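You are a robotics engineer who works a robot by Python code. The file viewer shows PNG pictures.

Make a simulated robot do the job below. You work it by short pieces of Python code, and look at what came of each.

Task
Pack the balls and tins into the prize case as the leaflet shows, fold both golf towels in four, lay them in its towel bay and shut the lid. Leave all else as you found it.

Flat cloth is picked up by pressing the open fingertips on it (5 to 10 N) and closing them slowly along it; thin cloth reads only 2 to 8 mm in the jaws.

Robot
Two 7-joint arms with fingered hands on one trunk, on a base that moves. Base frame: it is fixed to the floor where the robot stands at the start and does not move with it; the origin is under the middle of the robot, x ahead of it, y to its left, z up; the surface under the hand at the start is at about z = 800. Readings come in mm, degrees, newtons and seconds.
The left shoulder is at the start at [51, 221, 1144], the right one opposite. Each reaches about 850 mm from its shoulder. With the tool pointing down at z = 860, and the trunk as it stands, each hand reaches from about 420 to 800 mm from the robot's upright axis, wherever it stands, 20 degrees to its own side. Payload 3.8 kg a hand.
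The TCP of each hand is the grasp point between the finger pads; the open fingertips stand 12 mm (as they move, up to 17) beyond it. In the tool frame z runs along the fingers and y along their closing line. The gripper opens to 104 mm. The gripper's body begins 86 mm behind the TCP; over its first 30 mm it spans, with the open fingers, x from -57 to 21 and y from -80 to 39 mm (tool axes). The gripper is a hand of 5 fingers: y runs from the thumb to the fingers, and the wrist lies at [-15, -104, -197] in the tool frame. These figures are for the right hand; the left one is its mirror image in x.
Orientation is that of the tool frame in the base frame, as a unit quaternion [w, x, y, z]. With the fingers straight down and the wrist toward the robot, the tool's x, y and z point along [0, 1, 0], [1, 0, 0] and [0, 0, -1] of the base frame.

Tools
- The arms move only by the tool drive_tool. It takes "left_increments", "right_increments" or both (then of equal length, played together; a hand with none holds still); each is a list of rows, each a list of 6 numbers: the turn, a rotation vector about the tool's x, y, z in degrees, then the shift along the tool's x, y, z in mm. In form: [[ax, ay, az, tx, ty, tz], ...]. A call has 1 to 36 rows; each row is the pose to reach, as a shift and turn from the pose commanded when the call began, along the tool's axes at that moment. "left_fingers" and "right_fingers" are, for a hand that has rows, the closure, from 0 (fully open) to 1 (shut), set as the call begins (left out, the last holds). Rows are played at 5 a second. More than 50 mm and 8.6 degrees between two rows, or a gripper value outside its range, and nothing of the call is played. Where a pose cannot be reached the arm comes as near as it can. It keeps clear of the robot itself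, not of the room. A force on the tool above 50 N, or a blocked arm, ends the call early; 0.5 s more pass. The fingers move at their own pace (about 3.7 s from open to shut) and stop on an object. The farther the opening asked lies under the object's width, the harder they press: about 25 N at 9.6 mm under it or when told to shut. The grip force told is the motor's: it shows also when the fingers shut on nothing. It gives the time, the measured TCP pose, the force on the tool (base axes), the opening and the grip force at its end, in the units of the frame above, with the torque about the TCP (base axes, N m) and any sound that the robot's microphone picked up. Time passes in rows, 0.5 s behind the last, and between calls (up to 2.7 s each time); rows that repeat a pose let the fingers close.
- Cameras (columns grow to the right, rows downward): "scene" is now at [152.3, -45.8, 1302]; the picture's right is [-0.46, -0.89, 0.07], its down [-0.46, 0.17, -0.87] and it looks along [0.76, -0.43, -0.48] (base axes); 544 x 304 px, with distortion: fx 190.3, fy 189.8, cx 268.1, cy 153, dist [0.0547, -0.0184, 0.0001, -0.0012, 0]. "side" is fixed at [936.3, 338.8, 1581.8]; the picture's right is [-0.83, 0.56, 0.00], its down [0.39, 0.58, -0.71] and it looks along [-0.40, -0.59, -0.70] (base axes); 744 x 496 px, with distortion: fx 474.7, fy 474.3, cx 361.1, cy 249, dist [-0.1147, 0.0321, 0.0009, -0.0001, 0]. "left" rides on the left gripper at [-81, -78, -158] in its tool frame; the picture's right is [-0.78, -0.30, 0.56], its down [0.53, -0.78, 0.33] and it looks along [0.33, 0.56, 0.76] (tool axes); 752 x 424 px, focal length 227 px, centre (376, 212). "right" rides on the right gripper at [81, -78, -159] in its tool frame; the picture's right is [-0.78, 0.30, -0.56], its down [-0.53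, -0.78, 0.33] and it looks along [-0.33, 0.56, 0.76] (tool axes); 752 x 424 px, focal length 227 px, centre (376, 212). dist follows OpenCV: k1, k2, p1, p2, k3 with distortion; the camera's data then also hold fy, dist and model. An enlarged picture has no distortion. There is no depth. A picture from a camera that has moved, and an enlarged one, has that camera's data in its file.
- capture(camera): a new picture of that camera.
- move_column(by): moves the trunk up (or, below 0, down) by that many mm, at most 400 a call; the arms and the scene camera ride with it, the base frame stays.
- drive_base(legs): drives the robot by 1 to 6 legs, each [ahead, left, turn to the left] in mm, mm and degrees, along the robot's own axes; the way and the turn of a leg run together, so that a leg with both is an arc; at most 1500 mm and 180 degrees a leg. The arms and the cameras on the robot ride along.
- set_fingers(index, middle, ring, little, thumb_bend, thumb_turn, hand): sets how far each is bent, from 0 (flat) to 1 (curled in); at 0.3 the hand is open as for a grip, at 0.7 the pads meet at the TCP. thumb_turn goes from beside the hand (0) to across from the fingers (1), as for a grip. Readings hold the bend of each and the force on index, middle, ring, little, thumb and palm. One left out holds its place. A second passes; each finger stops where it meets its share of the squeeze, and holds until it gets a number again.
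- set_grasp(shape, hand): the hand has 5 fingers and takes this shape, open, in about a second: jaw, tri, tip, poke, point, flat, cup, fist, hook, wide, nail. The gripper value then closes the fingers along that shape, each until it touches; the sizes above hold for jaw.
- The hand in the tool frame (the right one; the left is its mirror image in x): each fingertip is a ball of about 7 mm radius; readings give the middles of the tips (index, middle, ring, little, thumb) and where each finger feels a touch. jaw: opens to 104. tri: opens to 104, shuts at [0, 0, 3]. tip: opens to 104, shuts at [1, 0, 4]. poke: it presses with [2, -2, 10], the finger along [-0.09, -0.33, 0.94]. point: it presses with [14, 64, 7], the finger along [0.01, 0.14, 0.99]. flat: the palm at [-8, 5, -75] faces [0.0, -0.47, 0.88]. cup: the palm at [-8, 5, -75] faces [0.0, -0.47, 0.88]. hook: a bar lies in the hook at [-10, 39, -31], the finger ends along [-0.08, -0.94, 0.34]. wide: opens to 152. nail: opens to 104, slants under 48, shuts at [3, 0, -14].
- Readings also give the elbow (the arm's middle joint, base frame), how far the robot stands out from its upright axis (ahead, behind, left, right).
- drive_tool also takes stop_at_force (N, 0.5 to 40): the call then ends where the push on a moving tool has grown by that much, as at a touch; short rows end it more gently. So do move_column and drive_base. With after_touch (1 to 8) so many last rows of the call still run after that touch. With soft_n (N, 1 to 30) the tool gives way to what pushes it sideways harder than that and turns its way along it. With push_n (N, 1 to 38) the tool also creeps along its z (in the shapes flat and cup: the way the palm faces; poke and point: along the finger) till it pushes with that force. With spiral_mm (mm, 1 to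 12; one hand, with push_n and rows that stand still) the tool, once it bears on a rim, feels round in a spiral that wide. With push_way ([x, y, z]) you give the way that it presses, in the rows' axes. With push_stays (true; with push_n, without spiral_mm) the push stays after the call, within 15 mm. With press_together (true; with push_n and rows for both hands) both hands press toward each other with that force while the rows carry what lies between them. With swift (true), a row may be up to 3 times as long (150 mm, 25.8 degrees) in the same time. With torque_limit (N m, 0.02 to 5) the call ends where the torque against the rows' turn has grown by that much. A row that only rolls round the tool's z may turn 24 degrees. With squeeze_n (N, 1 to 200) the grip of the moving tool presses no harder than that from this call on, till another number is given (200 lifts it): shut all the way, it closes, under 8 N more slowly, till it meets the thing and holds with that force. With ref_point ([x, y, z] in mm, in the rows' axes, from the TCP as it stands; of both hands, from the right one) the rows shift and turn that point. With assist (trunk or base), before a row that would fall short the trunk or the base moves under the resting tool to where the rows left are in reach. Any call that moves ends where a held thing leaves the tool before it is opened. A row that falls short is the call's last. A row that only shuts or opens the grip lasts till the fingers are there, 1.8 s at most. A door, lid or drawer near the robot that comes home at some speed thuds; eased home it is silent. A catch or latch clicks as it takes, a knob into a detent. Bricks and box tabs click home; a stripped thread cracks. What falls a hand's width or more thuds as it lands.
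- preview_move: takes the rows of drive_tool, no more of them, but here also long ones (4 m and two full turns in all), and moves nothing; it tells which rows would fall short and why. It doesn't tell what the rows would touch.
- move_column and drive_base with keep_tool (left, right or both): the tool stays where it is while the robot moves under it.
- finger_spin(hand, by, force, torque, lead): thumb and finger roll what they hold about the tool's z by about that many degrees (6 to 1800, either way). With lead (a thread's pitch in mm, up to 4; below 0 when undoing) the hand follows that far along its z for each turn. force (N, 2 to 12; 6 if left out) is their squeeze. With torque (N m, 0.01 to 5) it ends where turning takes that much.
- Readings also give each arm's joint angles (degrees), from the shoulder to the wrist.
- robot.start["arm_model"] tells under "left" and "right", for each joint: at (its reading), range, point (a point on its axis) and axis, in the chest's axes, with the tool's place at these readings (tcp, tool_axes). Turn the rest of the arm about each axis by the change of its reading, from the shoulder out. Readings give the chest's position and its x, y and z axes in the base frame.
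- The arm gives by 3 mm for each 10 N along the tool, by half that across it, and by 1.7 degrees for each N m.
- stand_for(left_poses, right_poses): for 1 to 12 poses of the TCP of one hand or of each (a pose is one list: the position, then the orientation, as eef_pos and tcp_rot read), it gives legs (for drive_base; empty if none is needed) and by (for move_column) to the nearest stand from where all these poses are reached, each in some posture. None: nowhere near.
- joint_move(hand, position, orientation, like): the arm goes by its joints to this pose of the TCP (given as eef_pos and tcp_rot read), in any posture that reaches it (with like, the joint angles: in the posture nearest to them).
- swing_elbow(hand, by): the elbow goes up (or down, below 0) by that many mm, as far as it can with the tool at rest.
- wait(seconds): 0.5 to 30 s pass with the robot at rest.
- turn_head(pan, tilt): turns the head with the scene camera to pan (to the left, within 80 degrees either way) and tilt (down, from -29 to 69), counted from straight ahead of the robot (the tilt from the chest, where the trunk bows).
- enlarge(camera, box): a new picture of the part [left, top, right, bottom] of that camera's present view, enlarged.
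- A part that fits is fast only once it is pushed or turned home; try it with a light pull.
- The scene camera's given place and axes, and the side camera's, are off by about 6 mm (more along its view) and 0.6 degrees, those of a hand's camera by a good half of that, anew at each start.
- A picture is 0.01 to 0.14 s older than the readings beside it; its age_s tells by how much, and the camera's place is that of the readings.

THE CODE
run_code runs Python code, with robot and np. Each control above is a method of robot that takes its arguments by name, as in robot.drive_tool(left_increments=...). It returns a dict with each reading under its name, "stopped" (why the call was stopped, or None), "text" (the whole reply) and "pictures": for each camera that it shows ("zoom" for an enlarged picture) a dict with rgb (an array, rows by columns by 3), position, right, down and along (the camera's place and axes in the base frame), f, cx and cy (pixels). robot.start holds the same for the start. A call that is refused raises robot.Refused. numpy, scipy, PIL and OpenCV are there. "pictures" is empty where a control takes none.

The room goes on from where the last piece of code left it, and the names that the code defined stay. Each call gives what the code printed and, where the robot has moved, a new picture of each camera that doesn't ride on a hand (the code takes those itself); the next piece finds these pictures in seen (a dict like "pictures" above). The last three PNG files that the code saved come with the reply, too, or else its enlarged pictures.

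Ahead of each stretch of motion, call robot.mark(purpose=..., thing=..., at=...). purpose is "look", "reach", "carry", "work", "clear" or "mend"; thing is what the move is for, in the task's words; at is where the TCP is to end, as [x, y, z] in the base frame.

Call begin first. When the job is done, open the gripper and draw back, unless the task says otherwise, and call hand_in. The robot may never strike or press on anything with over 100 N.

Request:
begin()

```text
The code runs in /workdir/runs/start0.
t: 0.0
left_eef_pos: [589.7, 93.1, 1230.0]
left_tcp_rot: [0.001, 0.706, 0.708, 0.0]
left_ft_force: [0.0, 0.0, 0.0]
left_torque: [0.0, 0.0, 0.0]
left_gripper_width: 103.8
left_gripper_force: 0.0
left_shape: jaw
left_bend: [0.3, 0.3, 0.3, 0.3, 0.3, 0.97]
left_finger forces: [0.1, 0.0, 0.1, 0.0, 0.1, 0.0]
left_fingertips: [[-6.9, 57.8, 2.8], [11.4, 58.8, 3.8], [27.7, 60.2, 0.2], [43.3, 57.2, -18.7], [0.0, -59.3, 1.6]]
left_joint angles: [119.2, 25.5, -71.0, 74.5, 72.6, -97.2, 45.8]
left_elbow: [305.2, 321.0, 1252.2]
right_eef_pos: [463.9, -376.5, 1198.8]
right_tcp_rot: [-0.003, 0.709, 0.705, 0.002]
right_ft_force: [0.0, 0.0, 0.0]
right_torque: [0.0, 0.0, 0.0]
right_gripper_width: 103.8
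right_gripper_force: 0.1
right_shape: jaw
right_bend: [0.3, 0.3, 0.3, 0.3, 0.3, 0.97]
right_finger forces: [0.0, 0.1, 0.0, 0.1, 0.0, 0.1]
right_fingertips: [[5.2, 57.8, 2.1], [-10.7, 58.2, 3.8], [-28.1, 58.4, -0.3], [-42.8, 56.5, -18.2], [-0.3, -59.1, 1.6]]
right_joint angles: [108.2, 76.5, -56.8, 102.9, 85.7, -98.0, 24.8]
right_elbow: [138.9, -499.1, 1176.2]
trunk travel left (down, up): [-223.0, 234.0]
robot x, y, heading: [-0.9, 0.1, 0.1]
stands out: [670.0, 320.0, 400.0, 570.0]
chest position: [12.1, -0.3, 1150.0]
chest axes: [[0.9896, 0.0, -0.1439], [0.0, 1.0, 0.0001], [0.1439, -0.0001, 0.9896]]
head pan, tilt: [-27.7, 21.6]
at 0 s; pictures: scene, side
```

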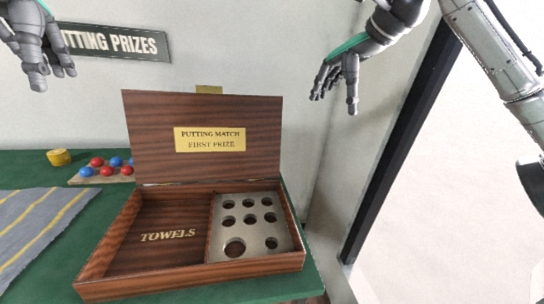

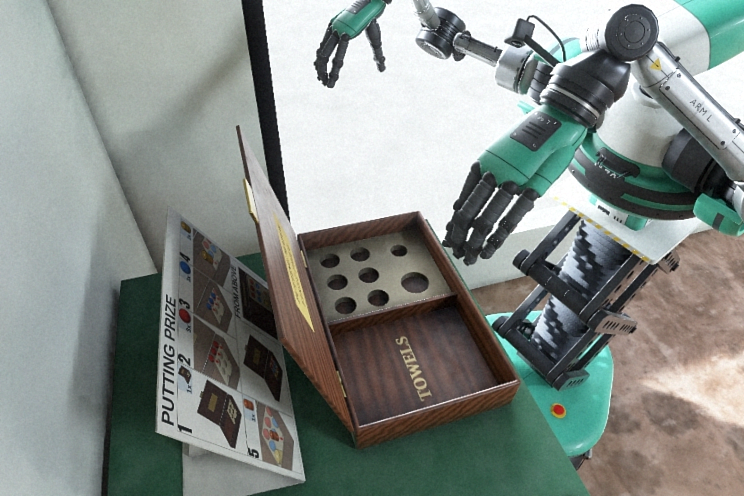

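```python
from PIL import Image
import cv2, json
def save(p,name):
    Image.fromarray(p['rgb']).save(name)
print(robot.start.keys())
print(robot.start['arm_model'])
for c in ['left','right']:
    r=robot.capture(camera=c)
    print(r['text'])
    p=r['pictures'][c]; save(p,c+'.png')
    print({k:v for k,v in p.items() if k!='rgb'})
r=robot.enlarge(camera='side',box=[140,190,320,496])
p=r['pictures']['zoom']; save(p,'z.png'); print(p['rgb'].shape,{k:v for k,v in p.items() if k!='rgb'})
```

```text
dict_keys(['stopped', 'text', 't', 'left_eef_pos', 'left_tcp_rot', 'left_ft_force', 'left_torque', 'left_gripper_width', 'left_gripper_force', 'left_shape', 'left_bend', 'left_finger forces', 'left_fingertips', 'left_joint angles', 'left_elbow', 'right_eef_pos', 'right_tcp_rot', 'right_ft_force', 'right_torque', 'right_gripper_width', 'right_gripper_force', 'right_shape', 'right_bend', 'right_finger forces', 'right_fingertips', 'right_joint angles', 'right_elbow', 'trunk travel left (down, up)', 'robot x, y, heading', 'stands out', 'chest position', 'chest axes', 'head pan, tilt', 'pictures', 'arm_model'])
{'left': {'at': [119.17, 25.46, -71.02, 74.55, 72.59, -97.18, 45.81], 'range': [[-66.0, 170.0], [-23.0, 147.0], [-147.0, 147.0], [2.0, 144.0], [-164.0, 164.0], [-115.0, 115.0], [-172.0, 172.0]], 'point': [[39.7, 152.2, 0.2], [39.7, 221.2, 0.2], [108.7, 258.9, 38.8], [275.7, 321.5, 143.0], [338.5, 266.1, 212.9], [427.5, 108.2, 342.7], [466.7, 108.2, 304.1]], 'axis': [[0.0, -1.0, 0.0001], [-0.4876, 0.0001, 0.873], [-0.7883, -0.4299, -0.4402], [0.5832, -0.2937, -0.7574], [-0.3992, 0.7083, -0.5821], [-0.5005, -0.7004, -0.5089], [-0.7122, -0.0011, 0.702]], 'slides': [False, False, False, False, False, False, False], 'tcp': [559.8, 93.2, 162.9], 'tool_axes': [[-0.004, 1.0, -0.0025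], [0.9892, 0.0043, 0.1464], [0.1464, -0.0019, -0.9892]]}, 'right': {'at': [108.25, 76.54, -56.8, 102.95, 85.7, -97.97, 24.8], 'range': [[-66.0, 170.0], [-23.0, 147.0], [-147.0, 147.0], [2.0, 144.0], [-164.0, 164.0], [-115.0, 115.0], [-172.0, 172.0]], 'point': [[39.7, -152.0, 0.2], [39.7, -221.0, 0.2], [59.0, -306.2, 6.6], [122.0, -499.3, 44.5], [188.6, -483.2, 129.3], [308.3, -392.3, 294.0], [347.3, -392.2, 255.3]], 'axis': [[0.0, -1.0, 0.0001], [0.3133, -0.0001, -0.9496], [0.221, -0.9725, 0.073], [-0.7679, -0.1274, 0.6278], [0.5365, 0.4078, 0.7389], [0.2915, -0.9112, 0.2912], [0.7099, 0.002, -0.7043]], 'slides': [False, False, False, False, False, False, False], 'tcp': [440.0, -376.5, 113.9], 'tool_axes': [[0.0043, 1.0, 0.0073], [0.9897, -0.0053, 0.1431], [0.1431, 0.0066, -0.9897]]}}
taken
{'position': array([ 511.9,   11.8, 1388.6]), 'right': array([-0.2907, -0.7783, -0.5566]), 'down': array([-0.7789,  0.5303, -0.3347]), 'along': array([ 0.5557,  0.3362, -0.7604]), 'f': 227.1, 'cx': 376.0, 'cy': 212.0, 'age_s': 0.05}
taken
{'position': array([ 386.6, -295.9, 1358.8]), 'right': array([ 0.2935, -0.7814,  0.5507]), 'down': array([-0.7794, -0.5291, -0.3355]), 'along': array([ 0.5535, -0.3307, -0.7643]), 'f': 227.1, 'cx': 376.0, 'cy': 212.0, 'age_s': 0.036}
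(500, 744, 3) {'position': array([ 936.3,  338.8, 1581.8]), 'right': array([-0.8295,  0.5585,  0.    ]), 'down': array([ 0.3925,  0.5829, -0.7114]), 'along': array([-0.3973, -0.5901, -0.7028]), 'f': 739.4, 'cx': 585.6, 'cy': 94.6, 'age_s': 0.064}
at 0 s; pictures: left.png, right.png, z.png
```

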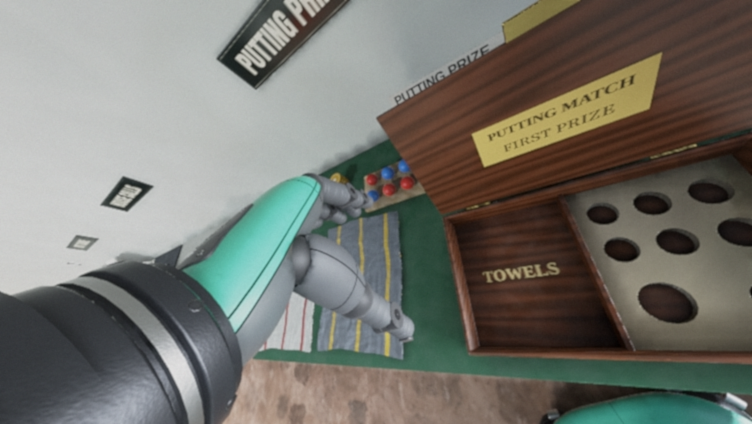

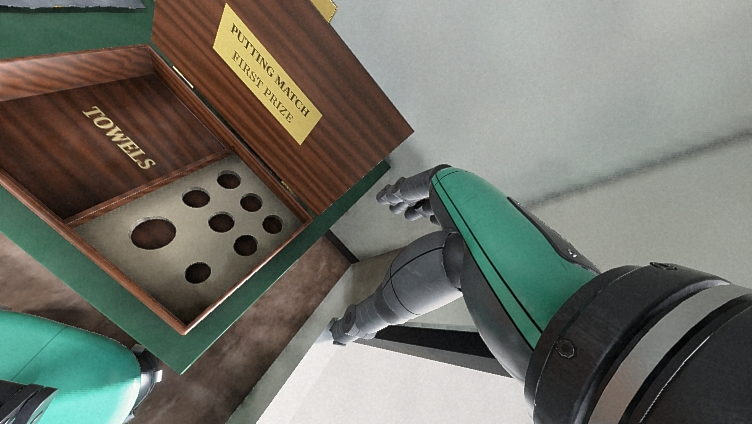

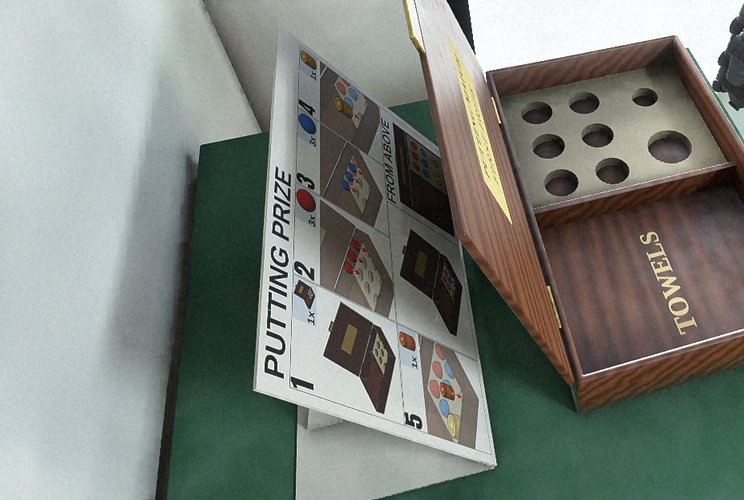

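```python
def zoom(cam,box):
    r=robot.enlarge(camera=cam,box=box); return r['pictures']['zoom']
def ray(p,u,v):
    if 'dist' in p:
        K=np.array([[p.get('fx',p['f']),0,p['cx']],[0,p.get('fy',p['f']),p['cy']],[0,0,1.]])
        xy=cv2.undistortPoints(np.array([[[u,v]]],float),K,np.array(p['dist'],float))[0,0]
    else: xy=[(u-p['cx'])/p['f'],(v-p['cy'])/p['f']]
    d=np.array(p['along'])+xy[0]*np.array(p['right'])+xy[1]*np.array(p['down'])
    return d/np.linalg.norm(d)
def onz(p,u,v,z):
    d=ray(p,u,v); o=np.array(p['position']); return o+d*(z-o[2])/d[2]
def proj(p,X):
    X=np.atleast_2d(np.array(X,float))-np.array(p['position'])
    c=np.stack([X@np.array(p['right']),X@np.array(p['down']),X@np.array(p['along'])],1)
    x=c[:,0]/c[:,2]; y=c[:,1]/c[:,2]
    if 'dist' in p:
        k1,k2,p1,p2,k3=p['dist']; r2=x*x+y*y; s=1+k1*r2+k2*r2**2+k3*r2**3
        x,y=x*s+2*p1*x*y+p2*(r2+2*x*x), y*s+p1*(r2+2*y*y)+2*p2*x*y
    return np.stack([x*p['f']+p['cx'],y*p.get('fy',p['f'])+p['cy']],1)
def tri(obs):
    A=np.zeros((3,3));b=np.zeros(3)
    for p,u,v in obs:
        d=ray(p,u,v);M=np.eye(3)-np.outer(d,d);A+=M;b+=M@np.array(p['position'])
    X=np.linalg.solve(A,b)
    return X,[round(float(np.linalg.norm(np.cross(X-np.array(p['position']),ray(p,u,v)))),1) for p,u,v in obs]
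print({k:v for k,v in robot.start['pictures']['scene'].items() if k!='rgb'})
zs=[zoom('side',b) for b in ([160,200,284,283],[160,265,284,348],[170,330,294,413],[180,400,304,483])]
# leaflet corners in side image
S0=robot.start['pictures']['side']
z0=zoom('side',[140,190,320,496])
cor=[(254,390),(280,27),(438,190),(497,468)]
def rect(zs,cor_rays,W=1400,H=1000):
    pass
for i,z in enumerate(zs):
    print(z['rgb'].shape,z['f'])
im=[np.rot90(z['rgb'],-1) for z in zs]
save({'rgb':np.concatenate([im[1],im[0]],1)},'a.png')
save({'rgb':np.concatenate([im[3],im[2]],1)},'b.png')
```

```text
{'position': array([ 152.3,  -45.8, 1302. ]), 'right': array([-0.4602, -0.8853,  0.0668]), 'down': array([-0.4566,  0.1714, -0.873 ]), 'along': array([ 0.7614, -0.4323, -0.4831]), 'f': 190.3, 'cx': 268.1, 'cy': 153.0, 'fy': 189.8, 'dist': array([ 0.0547, -0.0184,  0.0001, -0.0012,  0.    ]), 'model': 'radial', 'age_s': 0.055}
(500, 744, 3) 2754.6
(500, 744, 3) 2740.9
(500, 744, 3) 2707.0
(500, 744, 3) 2601.4
at 0 s; pictures: a.png, b.png
```

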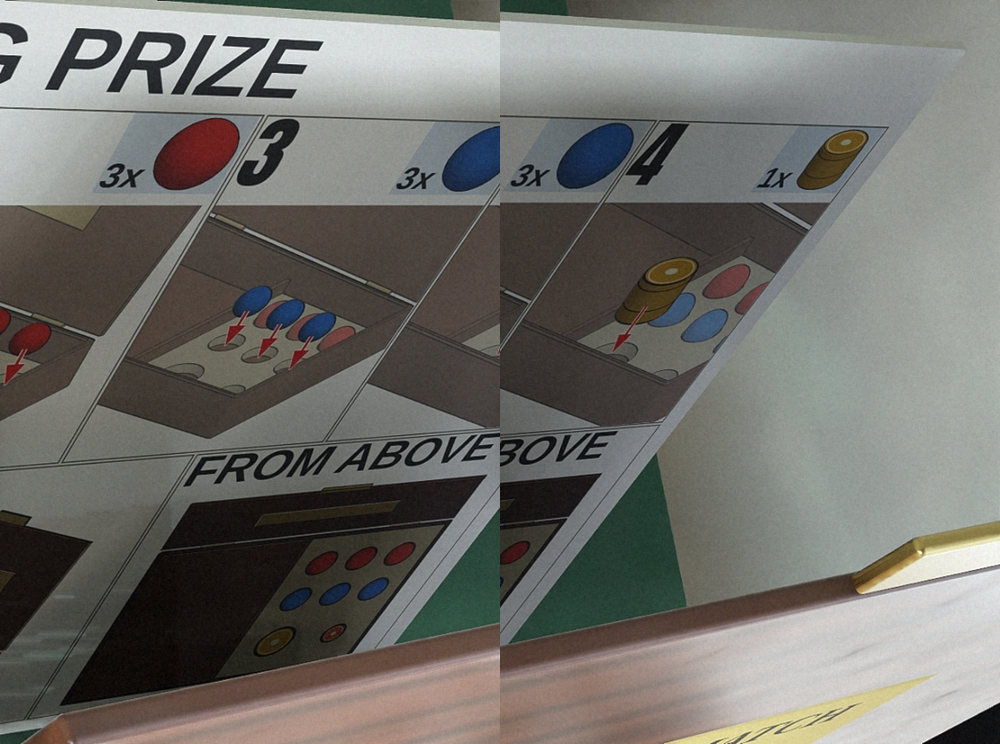

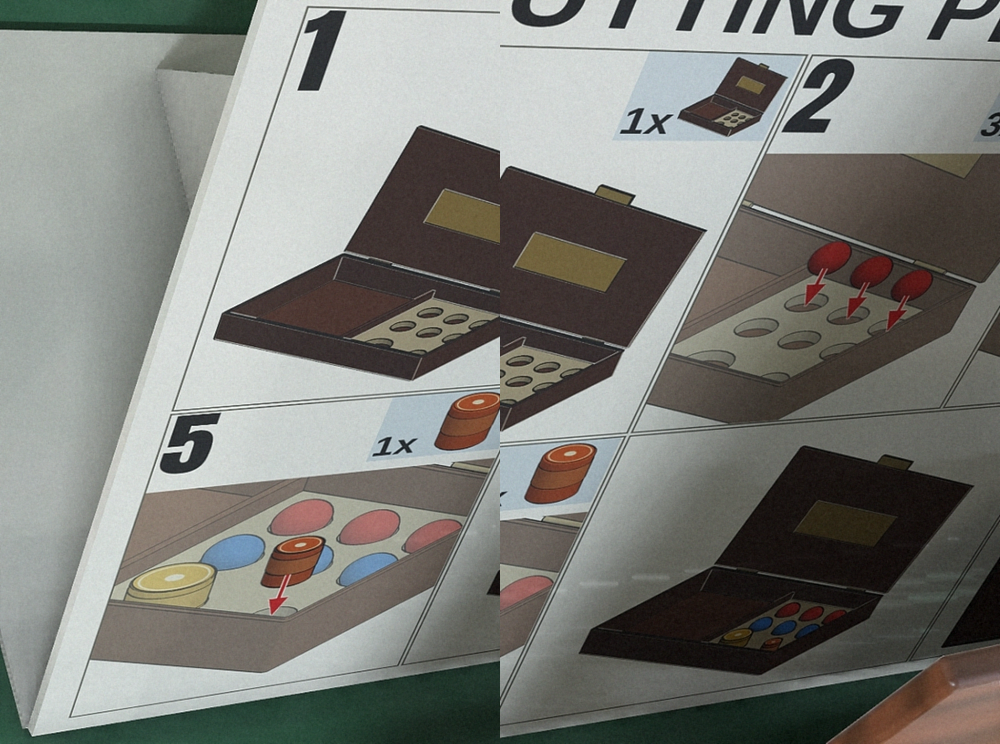

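```python
SC0=robot.start['pictures']['scene']
L0=robot.capture(camera='left')['pictures']['left']
R0=robot.capture(camera='right')['pictures']['right']
Zcase_scene=zoom('scene',[60,170,320,304])
save(Zcase_scene,'zc.png')
robot.mark(purpose='look',thing='balls, tins and towels',at=[590,93,1230])
r=robot.turn_head(pan=35,tilt=35)
print(r['text'])
```

```text
t: 1.7
left_eef_pos: [589.6, 93.0, 1230.0]
left_tcp_rot: [0.001, 0.706, 0.708, 0.0]
left_ft_force: [0.0, 0.1, 0.1]
left_torque: [-0.01, 0.0, -0.01]
left_gripper_width: 103.8
left_gripper_force: 0.1
left_shape: jaw
left_bend: [0.3, 0.3, 0.3, 0.3, 0.3, 0.97]
left_finger forces: [0.0, 0.1, 0.0, 0.0, 0.0, 0.0]
left_fingertips: [[-6.9, 57.8, 2.8], [11.4, 58.8, 3.8], [27.7, 60.2, 0.2], [43.3, 57.2, -18.7], [0.0, -59.3, 1.6]]
left_joint angles: [119.2, 25.5, -71.0, 74.5, 72.6, -97.2, 45.8]
left_elbow: [305.2, 321.0, 1252.2]
right_eef_pos: [463.9, -376.5, 1198.9]
right_tcp_rot: [-0.003, 0.709, 0.705, 0.002]
right_ft_force: [0.1, 0.0, 0.1]
right_torque: [0.0, 0.02, 0.0]
right_gripper_width: 103.8
right_gripper_force: 0.0
right_shape: jaw
right_bend: [0.3, 0.3, 0.3, 0.3, 0.3, 0.97]
right_finger forces: [0.0, 0.0, 0.1, 0.0, 0.1, 0.1]
right_fingertips: [[5.2, 57.8, 2.1], [-10.7, 58.2, 3.8], [-28.1, 58.4, -0.3], [-42.8, 56.5, -18.2], [-0.3, -59.1, 1.6]]
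right_joint angles: [108.2, 76.5, -56.8, 102.9, 85.7, -98.0, 24.8]
right_elbow: [138.9, -499.1, 1176.2]
trunk travel left (down, up): [-223.0, 234.0]
robot x, y, heading: [-0.9, 0.1, 0.1]
stands out: [660.0, 320.0, 400.0, 570.0]
chest position: [12.0, -0.3, 1150.0]
chest axes: [[0.9896, 0.0, -0.1438], [0.0, 1.0, 0.0001], [0.1438, -0.0001, 0.9896]]
head pan, tilt: [34.9, 34.9]
at 2 s; pictures: scene, side, zc.png
```

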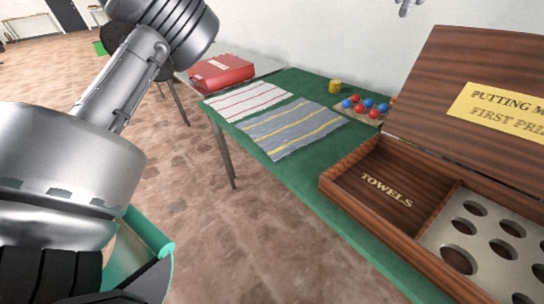

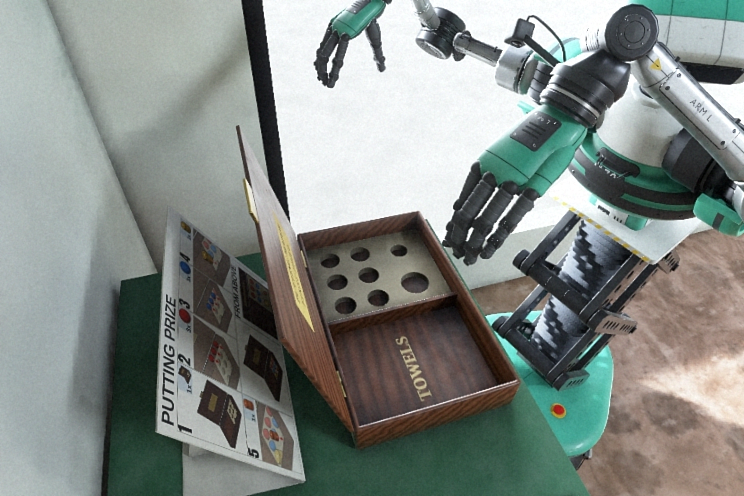

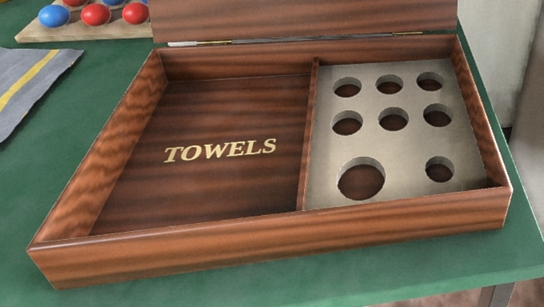

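```python
SC1=seen['scene']
print({k:v for k,v in SC1.items() if k!='rgb'})
Z1=zoom('scene',[315,65,415,135]); Z2=zoom('scene',[185,55,365,170])
ZL=zoom('left',[315,145,435,225])
save(Z1,'a.png');save(Z2,'b.png');save(ZL,'c.png')
for z in (Z1,Z2,ZL): print(z['rgb'].shape,z['f'])
```

```text
{'position': array([ 138.3,   53.1, 1281.6]), 'right': array([ 0.5666, -0.8199, -0.0824]), 'down': array([-0.5824, -0.3277, -0.7439]), 'along': array([ 0.5829,  0.4695, -0.6632]), 'f': 190.3, 'cx': 268.1, 'cy': 153.0, 'fy': 189.8, 'dist': array([ 0.0547, -0.0184,  0.0001, -0.0012,  0.    ]), 'model': 'radial', 'age_s': 0.053}
(307, 544, 3) 841.5
(307, 544, 3) 512.7
(424, 752, 3) 1203.7
at 2 s; pictures: a.png, b.png, c.png
```

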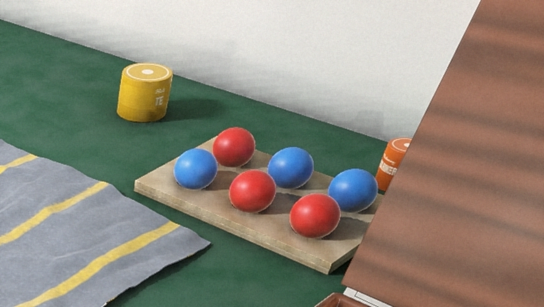

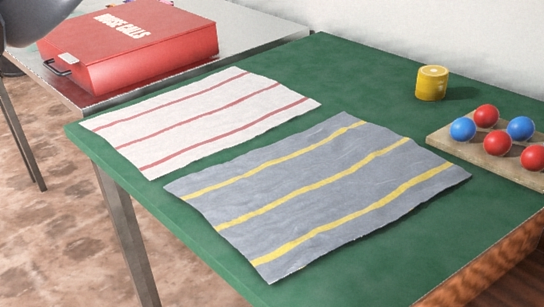

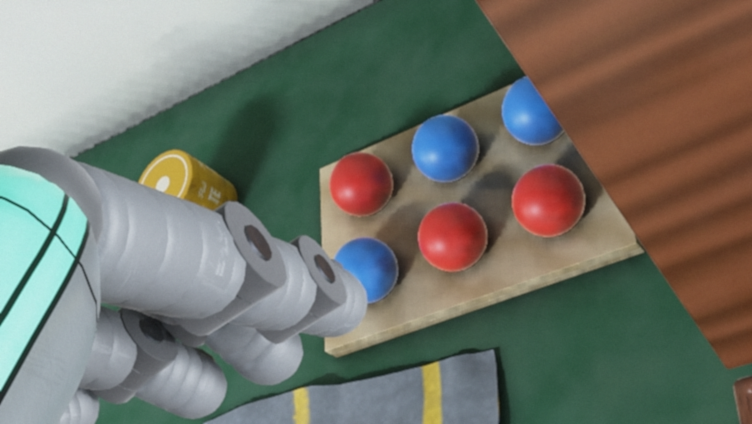

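```python
np.set_printoptions(precision=1,suppress=True)
for n,a,b in [('b1',(195,168),(365,270)),('r1',(234,146),(361,184)),('r2',(252,191),(452,237)),('b2',(291,167),(445,148)),('r3',(315,215),(548,200)),('b3',(353,190),(535,111)),('ytop',(146,72),(163,183))]:
    print(n,tri([(Z1,*a),(ZL,*b)]))
print('tray FL',tri([(Z1,135,181),(ZL,325,337)]))
print('towel corner',tri([(Z1,211,243),(ZL,495,349)]))
def ortho(p,z,x0,x1,y0,y1,s=1.0,grid=100):
    # image up = +x, left = +y
    xs=np.arange(x1,x0,-1/s); ys=np.arange(y1,y0,-1/s)
    X,Y=np.meshgrid(xs,ys,indexing='ij')
    P=np.stack([X.ravel(),Y.ravel(),np.full(X.size,z)],1)
    uv=proj(p,P)
    front=((P-p['position'])@p['along'])>10
    uv[~front]=-10
    im=cv2.remap(p['rgb'],uv[:,0].reshape(X.shape).astype('f4'),uv[:,1].reshape(X.shape).astype('f4'),cv2.INTER_CUBIC)
    im=np.ascontiguousarray(im)
    if grid:
        ov=im.copy()
        for x in np.arange(np.ceil(x0/grid)*grid,x1,grid):
            r=int(round((x1-x)*s)); cv2.line(ov,(0,r),(im.shape[1],r),(0,255,255),1); cv2.putText(im,str(int(x)),(2,r-2),0,0.4,(255,255,0),1);cv2.putText(ov,str(int(x)),(2,r-2),0,0.4,(255,255,0),1)
        for y in np.arange(np.ceil(y0/grid)*grid,y1,grid):
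            c=int(round((y1-y)*s)); cv2.line(ov,(c,0),(c,im.shape[0]),(0,255,255),1); cv2.putText(im,str(int(y)),(c+2,12),0,0.4,(255,255,0),1); cv2.putText(ov,str(int(y)),(c+2,12),0,0.4,(255,255,0),1)
        im=cv2.addWeighted(im,0.65,ov,0.35,0)
    return im
def sv(im,n): Image.fromarray(im).save(n)
sv(ortho(SC1,800,200,1100,-500,1300,0.7),'a.png')
sv(ortho(S0,800,200,1100,-500,1300,0.7),'b.png')
sv(ortho(L0,800,200,1100,-500,1300,0.7),'c.png')
```

```text
b1 (array([968.9, 242.1, 846.6]), [0.4, 0.4])
r1 (array([1025.9,  221.3,  850. ]), [0.3, 0.3])
r2 (array([952.3, 181.9, 844. ]), [0.7, 0.7])
b2 (array([1010.2,  161.4,  847.3]), [1.1, 1.1])
r3 (array([934.7, 120.7, 842.9]), [1.1, 1.1])
b3 (array([993. , 101.6, 845.1]), [2.2, 2.2])
ytop (array([1119.9,  352.1,  872.6]), [1.2, 1.2])
tray FL (array([966.3, 298.7, 818.9]), [1.8, 1.8])
towel corner (array([886.6, 194.9, 817.4]), [0.0, 0.0])
at 2 s; pictures: a.png, b.png, c.png
```

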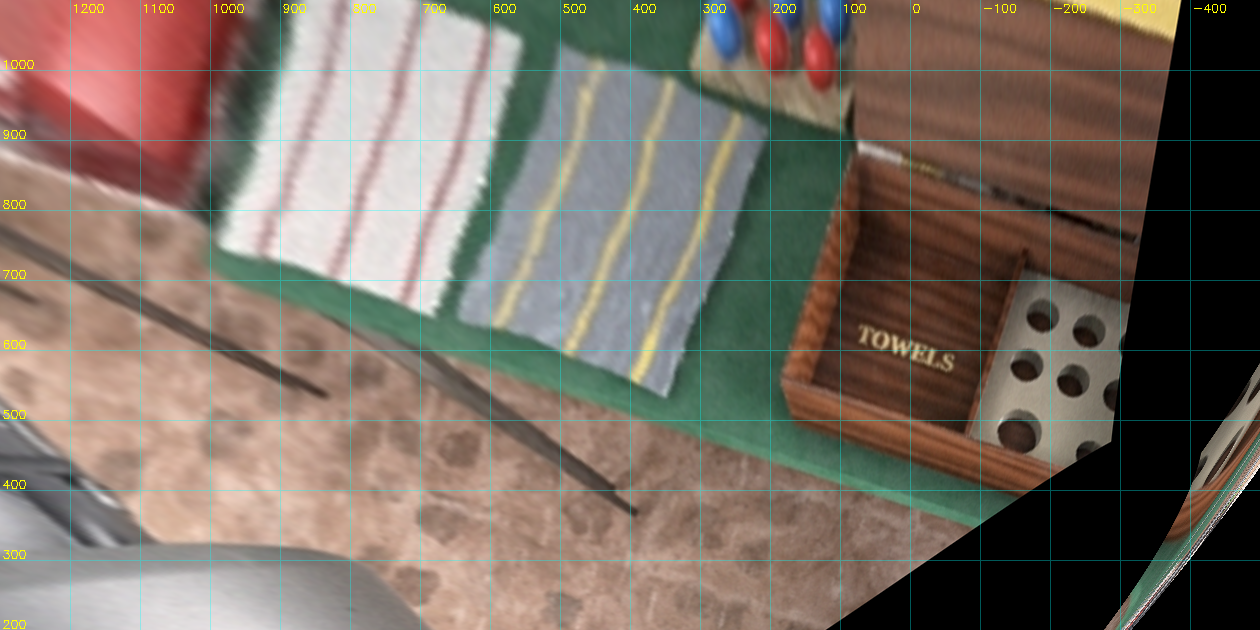

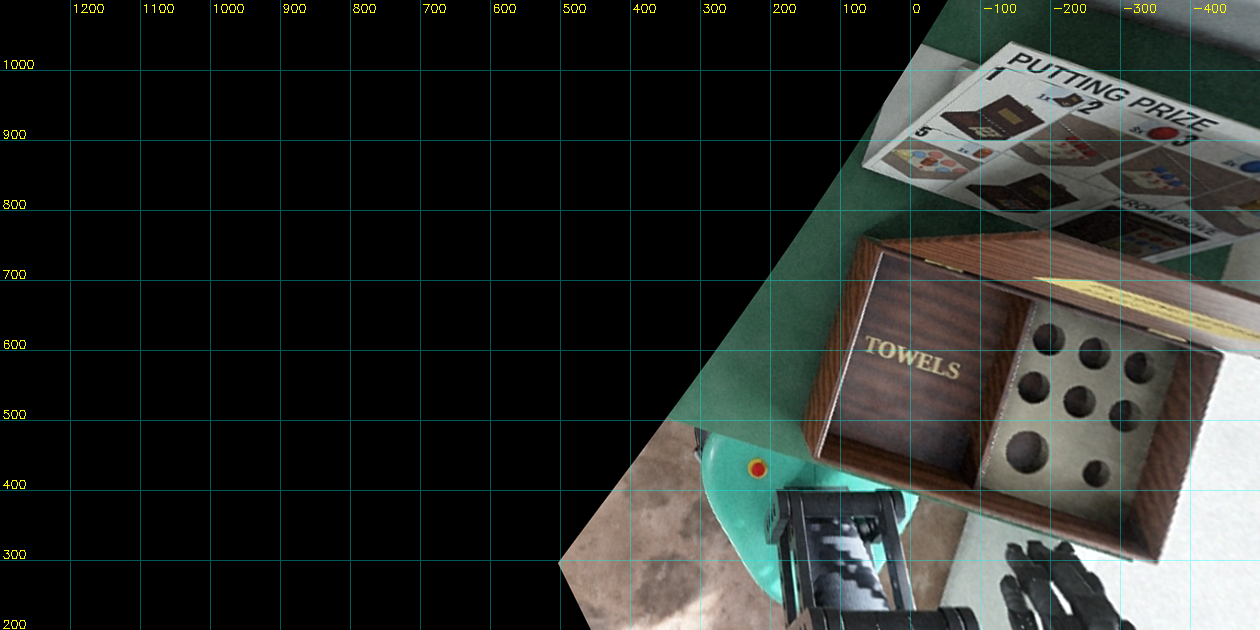

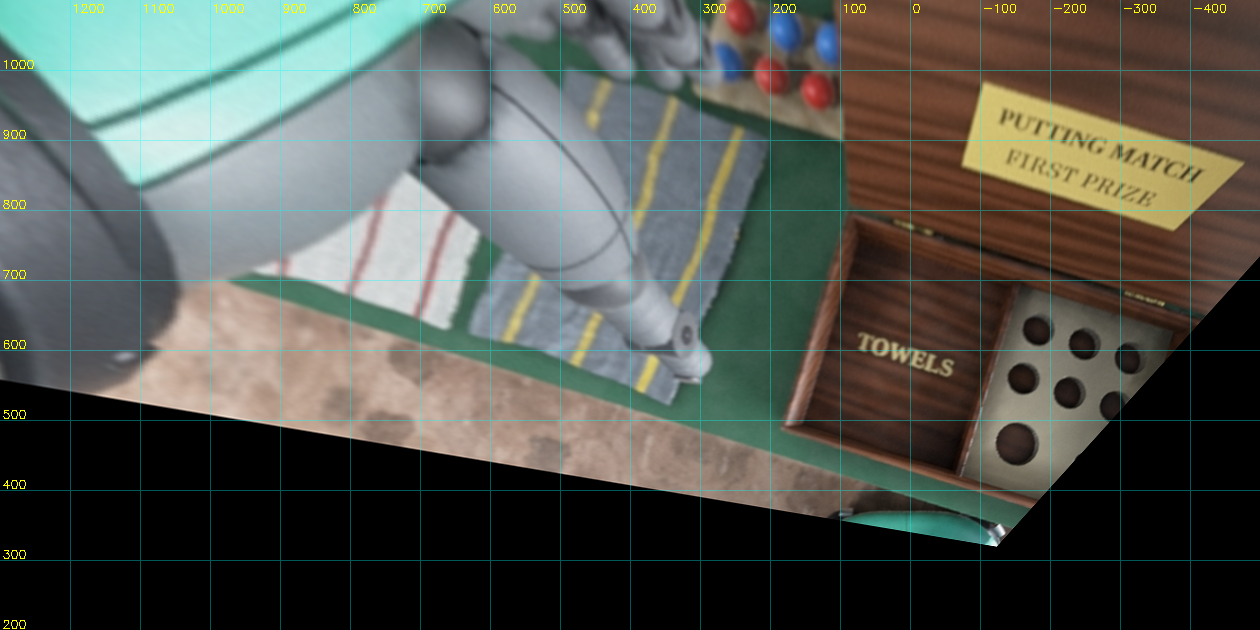

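```python
ZcS=zoom('side',[280,195,540,460]); ZcL=zoom('left',[430,130,752,380]); ZcR=zoom('right',[0,30,330,345])
save(ZcS,'a.png');save(ZcL,'b.png');save(ZcR,'c.png')
```

```text
at 2 s; pictures: a.png, b.png, c.png
```

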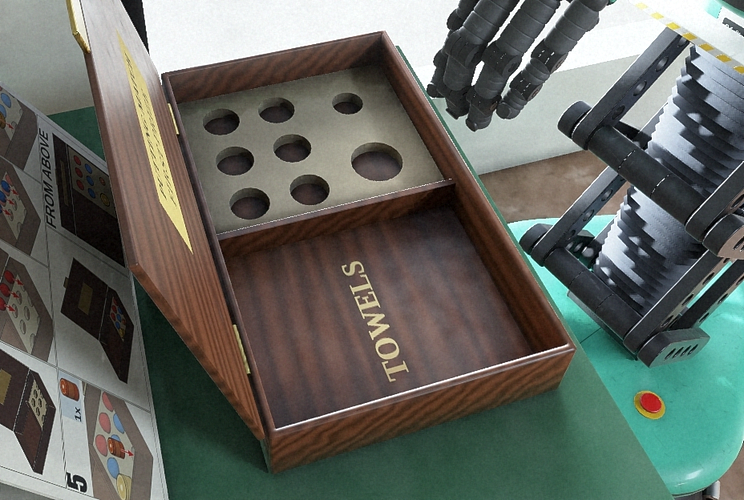

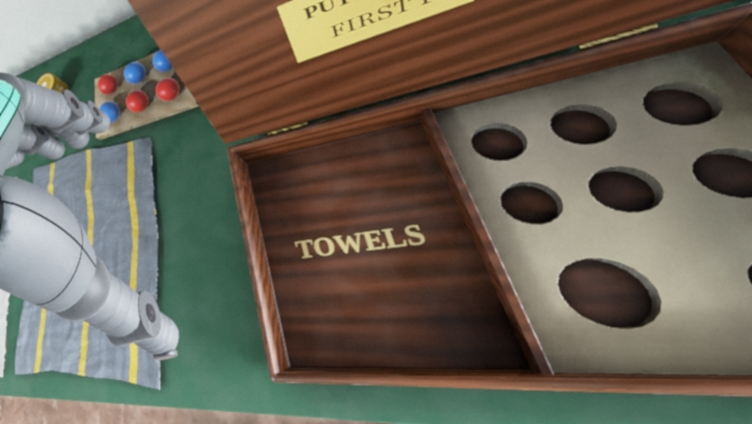

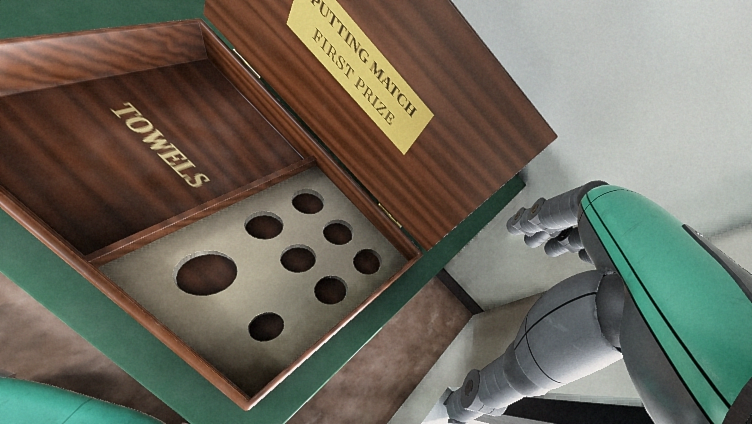

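```python
pts={
'h_bl':[(ZcS,249.5,203.5),(ZcL,499.5,141.5),(ZcR,308.5,201.5),(Zcase_scene,347.5,87.5)],
'h_bm':[(ZcS,235,161),(ZcL,583.5,124.5),(ZcR,338,232),(Zcase_scene,389.5,85)],
'h_br':[(ZcS,221,121.5),(ZcL,682.5,103.5),(ZcR,367.5,261.5),(Zcase_scene,430,82)],
'h_ml':[(ZcS,309,190),(ZcL,532,203),(ZcR,264.5,225),(Zcase_scene,347.5,122.5)],
'h_mm':[(ZcS,292,148),(ZcL,626,189),(ZcR,298,258),(Zcase_scene,393.5,119)],
'h_mr':[(ZcS,276.5,110),(ZcR,330.5,289.5),(Zcase_scene,437.5,115.5)],
'h_big':[(ZcS,377,161.5),(ZcL,610,292.5),(ZcR,206.5,272.5),(Zcase_scene,361.5,178.5)],
'h_small':[(ZcS,347,103),(ZcR,266,326.5),(Zcase_scene,440,169)],
'rimFL':[(ZcS,575,348),(ZcL,271,379),(Zcase_scene,27,249)],
'rimFR':[(ZcS,385,31),(ZcR,248,410),(Zcase_scene,513,191)],
'rimBL':[(ZcS,268,433),(ZcL,228,148),(ZcR,201,19),(Zcase_scene,154,48)],
'rimBR':[(ZcS,164,73),(ZcR,421,256),(Zcase_scene,458,35)],
'botFL':[(ZcS,558,387),(Zcase_scene,55,289)],
'lidTL':[(S0,282,345),(L0,377,117),(SC0,121,89)],
'lidTR':[(S0,237,125),(R0,414,131),(SC0,283,96)],
'T':[(ZcS,389,381),(ZcL,295,241),(ZcR,127,102)],
}
G={}
for k,o in pts.items():
    G[k],e=tri(o); print(k,G[k],e)
```

```text
h_bl [ 623.9 -175.4  828.8] [3.8, 1.8, 4.0, 2.5]
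h_bm [ 604.  -237.8  827.9] [3.8, 1.5, 4.2, 2.6]
h_br [ 584.6 -301.2  827.2] [3.6, 1.3, 4.1, 2.2]
h_ml [ 557.4 -154.6  828.9] [4.5, 1.9, 4.6, 2.7]
h_mm [ 537.5 -217.1  828.5] [4.3, 0.9, 4.9, 2.2]
h_mr [ 517.9 -279.8  827.9] [3.8, 4.9, 1.6]
h_big [ 467.7 -145.5  828.7] [4.3, 0.9, 4.9, 1.1]
h_small [ 438.3 -240.9  828.4] [4.6, 5.5, 1.4]
rimFL [493.3 160.1 879.9] [2.2, 1.9, 0.9]
rimFR [ 350.9 -283.2  874.7] [3.4, 4.4, 1.7]
rimBL [761.6  75.3 883.2] [6.3, 4.5, 4.0, 1.7]
rimBR [ 621.4 -368.9  875.6] [3.2, 5.5, 3.9]
botFL [494.6 161.1 808.6] [1.1, 1.1]
lidTL [ 845.6   53.5 1159. ] [3.3, 5.3, 6.8]
lidTR [ 704.  -396.3 1160.8] [1.8, 2.4, 3.8]
T [622.7  70.9 816.8] [5.7, 1.9, 6.1]
at 2 s; pictures: none, as the robot has not moved
```

```python
ZhL=zoom('side',[400,60,640,280]); ZhR=zoom('side',[290,0,440,100]); Zb=zoom('side',[440,130,744,496])
save(ZhL,'a.png');save(ZhR,'b.png');save(Zb,'c.png')
```

```text
at 2 s; pictures: a.png, b.png, c.png
```

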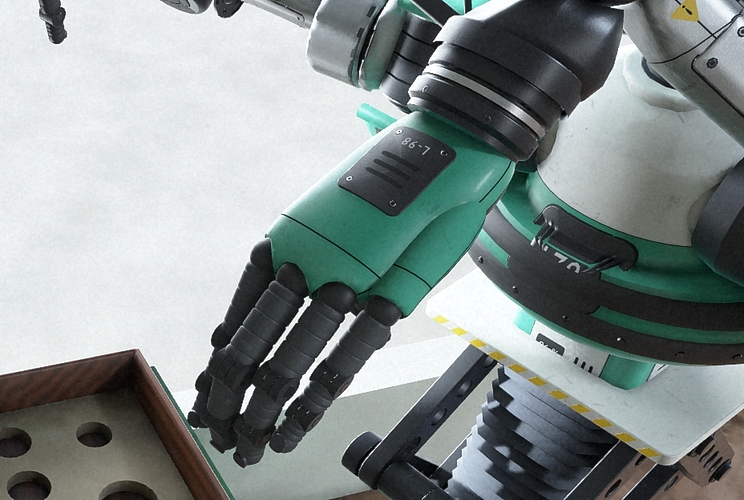

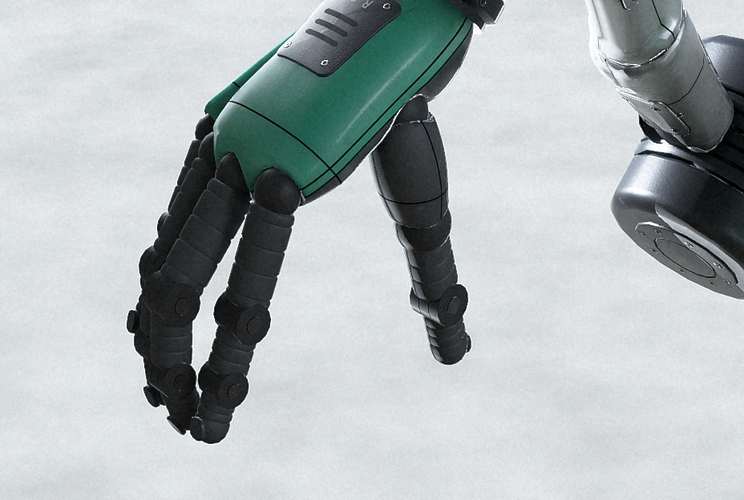

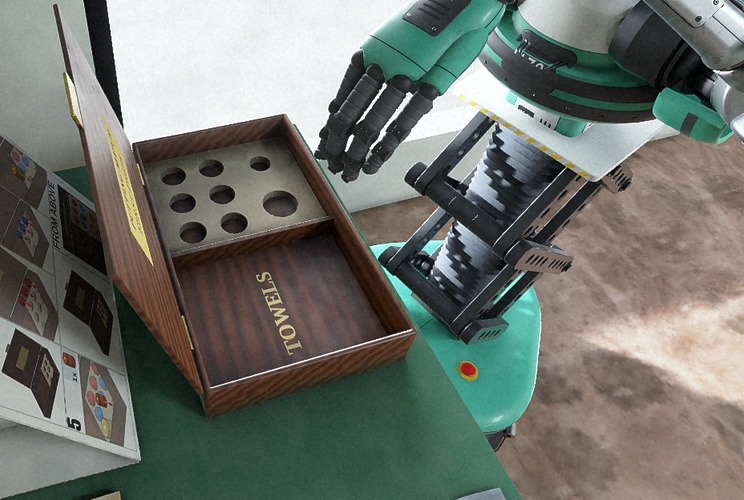

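```python
from scipy.spatial.transform import Rotation as Rot
def qR(q): return Rot.from_quat([q[1],q[2],q[3],q[0]]).as_matrix()
def Rq(R):
    q=Rot.from_matrix(R).as_quat(); return [q[3],q[0],q[1],q[2]]
def sym(p,a,b):
    best=None
    for z in np.arange(50,1300,2.):
        A=onz(p,*a,z);B=onz(p,*b,z);e=abs(A[1]+B[1])
        if best is None or e<best[0]: best=(e,A,B)
    return best
print('platform',sym(Zb,(455,95),(590,180)))
print('scissor upper',sym(Zb,(412,172),(515,252)))
print('scissor lower',sym(Zb,(385,255),(468,337)))
st=robot.start
Rr=qR(st['right_tcp_rot']);Pr=np.array(st['right_eef_pos'])
def ontool(p,u,v,P,R,ax,val):
    d=R.T@ray(p,u,v);o=R.T@(p['position']-P);return o+d*(val-o[ax])/d[ax]
for n,uv,x in [('mcp',(275,190),12),('pip',(245,322),9),('dip',(225,385),7),('tip',(208,428),5),('th tip',(448,350),0),('th ip',(440,300),0),('th mcp',(420,225),0),('th base',(400,110),0)]:
    print(n,ontool(ZhR,*uv,Pr,Rr,0,x))
TH=np.radians(-17.8); U=np.array([np.cos(TH),np.sin(TH),0]);V=np.array([-np.sin(TH),np.cos(TH),0]);Z=np.array([0,0,1.])
B=np.stack([U,V,Z],1)
def T(X): return np.array(X)@B
def W(u,v,z): return B@np.array([u,v,z],float)
for k in G: print(k,T(G[k]))
print('leg foot',T(onz(SC1,234,189,0)),'table corner',T(onz(Z2,64,126,808)),T(onz(Z2,322,31,808)))
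print('table right corner',T(onz(R0,183,372,808)))
print('gray',[T(onz(Z2,*q,810)) for q in [(163,187),(269,284),(471,175),(344,111)]])
print('white',[T(onz(Z2,*q,810)) for q in [(78,123),(149,180),(321,104),(234,66)]])
print('orange top',T(onz(Z1,402,146,860)),T(onz(Z1,385,190,808)))
```

```text
platform (np.float64(0.9049096688922305), array([  76. , -133.2,  894. ]), array([ 71.3, 132.3, 894. ]))
scissor upper (np.float64(0.40977512424396423), array([ 160.5, -116.6,  752. ]), array([159.1, 116.2, 752. ]))
scissor lower (np.float64(0.37451665498454645), array([ 148.2, -121.5,  468. ]), array([157.7, 121.1, 468. ]))
mcp [ 12.   32.3 -80.6]
pip [  9.   45.4 -34.4]
dip [  7.   54.2 -11.5]
tip [ 5.  61.6  4.5]
th tip [  0.  -55.8   4.1]
th ip [  0.  -51.2 -17.4]
th mcp [  0.  -40.8 -49. ]
th base [  0.  -30.8 -93.1]
h_bl [647.7  23.7 828.8]
h_bm [647.7 -41.8 827.9]
h_br [ 648.7 -108.1  827.2]
h_ml [578.   23.2 828.9]
h_mm [578.2 -42.4 828.5]
h_mr [ 578.7 -108.   827.9]
h_big [489.8   4.4 828.7]
h_small [490.9 -95.4 828.4]
rimFL [420.8 303.3 879.9]
rimFR [ 420.7 -162.3  874.7]
rimBL [702.1 304.5 883.2]
rimBR [ 704.4 -161.3  875.6]
botFL [421.7 304.6 808.6]
lidTL [ 788.8  309.4 1159. ]
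lidTR [ 791.4 -162.1 1160.8]
T [571.2 257.9 816.8]
leg foot [ 415.5 1134.     0. ] table corner [ 375.2 1155.3  808. ] [1119.8 1157.1  808. ]
table right corner [ 375.6 -205.7  808. ]
gray [array([410. , 793.4, 810. ]), array([395.8, 487.8, 810. ]), array([793. , 463.2, 810. ]), array([817.3, 771.7, 810. ])]
white [array([ 401.6, 1141. ,  810. ]), array([403.2, 830.6, 810. ]), array([808.2, 828.7, 810. ]), array([ 809.6, 1138.2,  810. ])]
orange top [996.9 399.2 860. ] [1003.1  401.7  808. ]
at 2 s; pictures: none, as the robot has not moved
```

```python
from scipy.optimize import least_squares
AM=robot.start['arm_model']
def fk_chest(h,q):
    m=AM[h]; R=np.eye(3); t=np.zeros(3); pts=[]
    for i in range(7):
        a=np.array(m['axis'][i]);a=a/np.linalg.norm(a);p=np.array(m['point'][i])
        pts.append(R@p+t)
        Ri=Rot.from_rotvec(a*np.radians(q[i]-m['at'][i])).as_matrix()
        t=R@(p-Ri@p)+t; R=R@Ri
    return R@np.array(m['tcp'])+t, R@np.array(m['tool_axes']).T, pts
C0=np.array(st['chest position']);CA0=np.array(st['chest axes']).T
for h in ['left','right']:
    p,R,pp=fk_chest(h,st[h+'_joint angles']); print(C0+CA0@p,st[h+'_eef_pos'],[C0+CA0@x for x in pp])
def Rz(a): return Rot.from_euler('z',a,degrees=True).as_matrix()
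RD=np.array([[0,1,0],[1,0,0],[0,0,-1.]]).T
def ori(yaw,pitch=0,roll=0):
    # yaw of tool y in the table frame; pitch>0 : fingers point forward (along tool y); roll about tool y
    return B@Rz(yaw)@RD@Rot.from_euler('x',-pitch,degrees=True).as_matrix()@Rot.from_euler('y',roll,degrees=True).as_matrix()
print(B.T@ori(0,30))
def pose(u,v,z,R): return list(W(u,v,z))+list(Rq(R))
for yaw,pit in [(-45,0),(-45,20),(0,0),(0,25)]:
    ps=[pose(909,525,848,ori(yaw,pit)),pose(914,400,848,ori(yaw,pit)),pose(648,-108,840,ori(-45,pit)),pose(578,23,840,ori(-45,pit))]
    r=robot.stand_for(left_poses=ps); print(yaw,pit,r['text'])
print('leaflet', T(onz(S0,305,482,808)))
print('leaflet top',[T(x) for x in [tri([(S0,156,433),(L0,391,98)])[0]]],tri([(S0,156,433),(L0,391,98)])[1])
```

```text
[ 589.6   93.5 1231.1] [589.7, 93.1, 1230.0] [array([  51.4,  151.9, 1144.5]), array([  51.4,  220.9, 1144.5]), array([ 125.2,  258.7, 1172.8]), array([ 305.4,  321.4, 1252. ]), array([ 377.6,  266.1, 1312.2]), array([ 484.5,  108.5, 1428. ]), array([ 517.8,  108.5, 1384.2])]
[ 464.1 -376.8 1199. ] [463.9, -376.5, 1198.8] [array([  51.4, -152.3, 1144.5]), array([  51.4, -221.3, 1144.5]), array([  71.5, -306.5, 1148. ]), array([ 139.5, -499.5, 1176.4]), array([ 217.6, -483.5, 1250.7]), array([ 359.9, -392.7, 1396.3]), array([ 392.9, -392.5, 1352.4])]
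[[ 0.   0.9  0.5]
 [ 1.   0.   0. ]
 [ 0.   0.5 -0.9]]
-45 0 legs: [[300.0, 150.0, 0.0], [0.0, 0.0, -30.0]]
by: -100.0
-45 20 legs: [[300.0, 150.0, 0.0], [0.0, 0.0, -30.0]]
by: -100.0
0 0 legs: [[225.0, 75.0, 0.0], [0.0, 0.0, -30.0]]
by: -100.0
0 25 legs: [[225.0, 75.0, 0.0], [0.0, 0.0, -15.0]]
by: -100.0
leaflet [800.7 334.7 808. ]
leaflet top [array([ 951.5,  326. , 1055.8])] [2.8, 2.8]
at 2 s; pictures: scene, side
```

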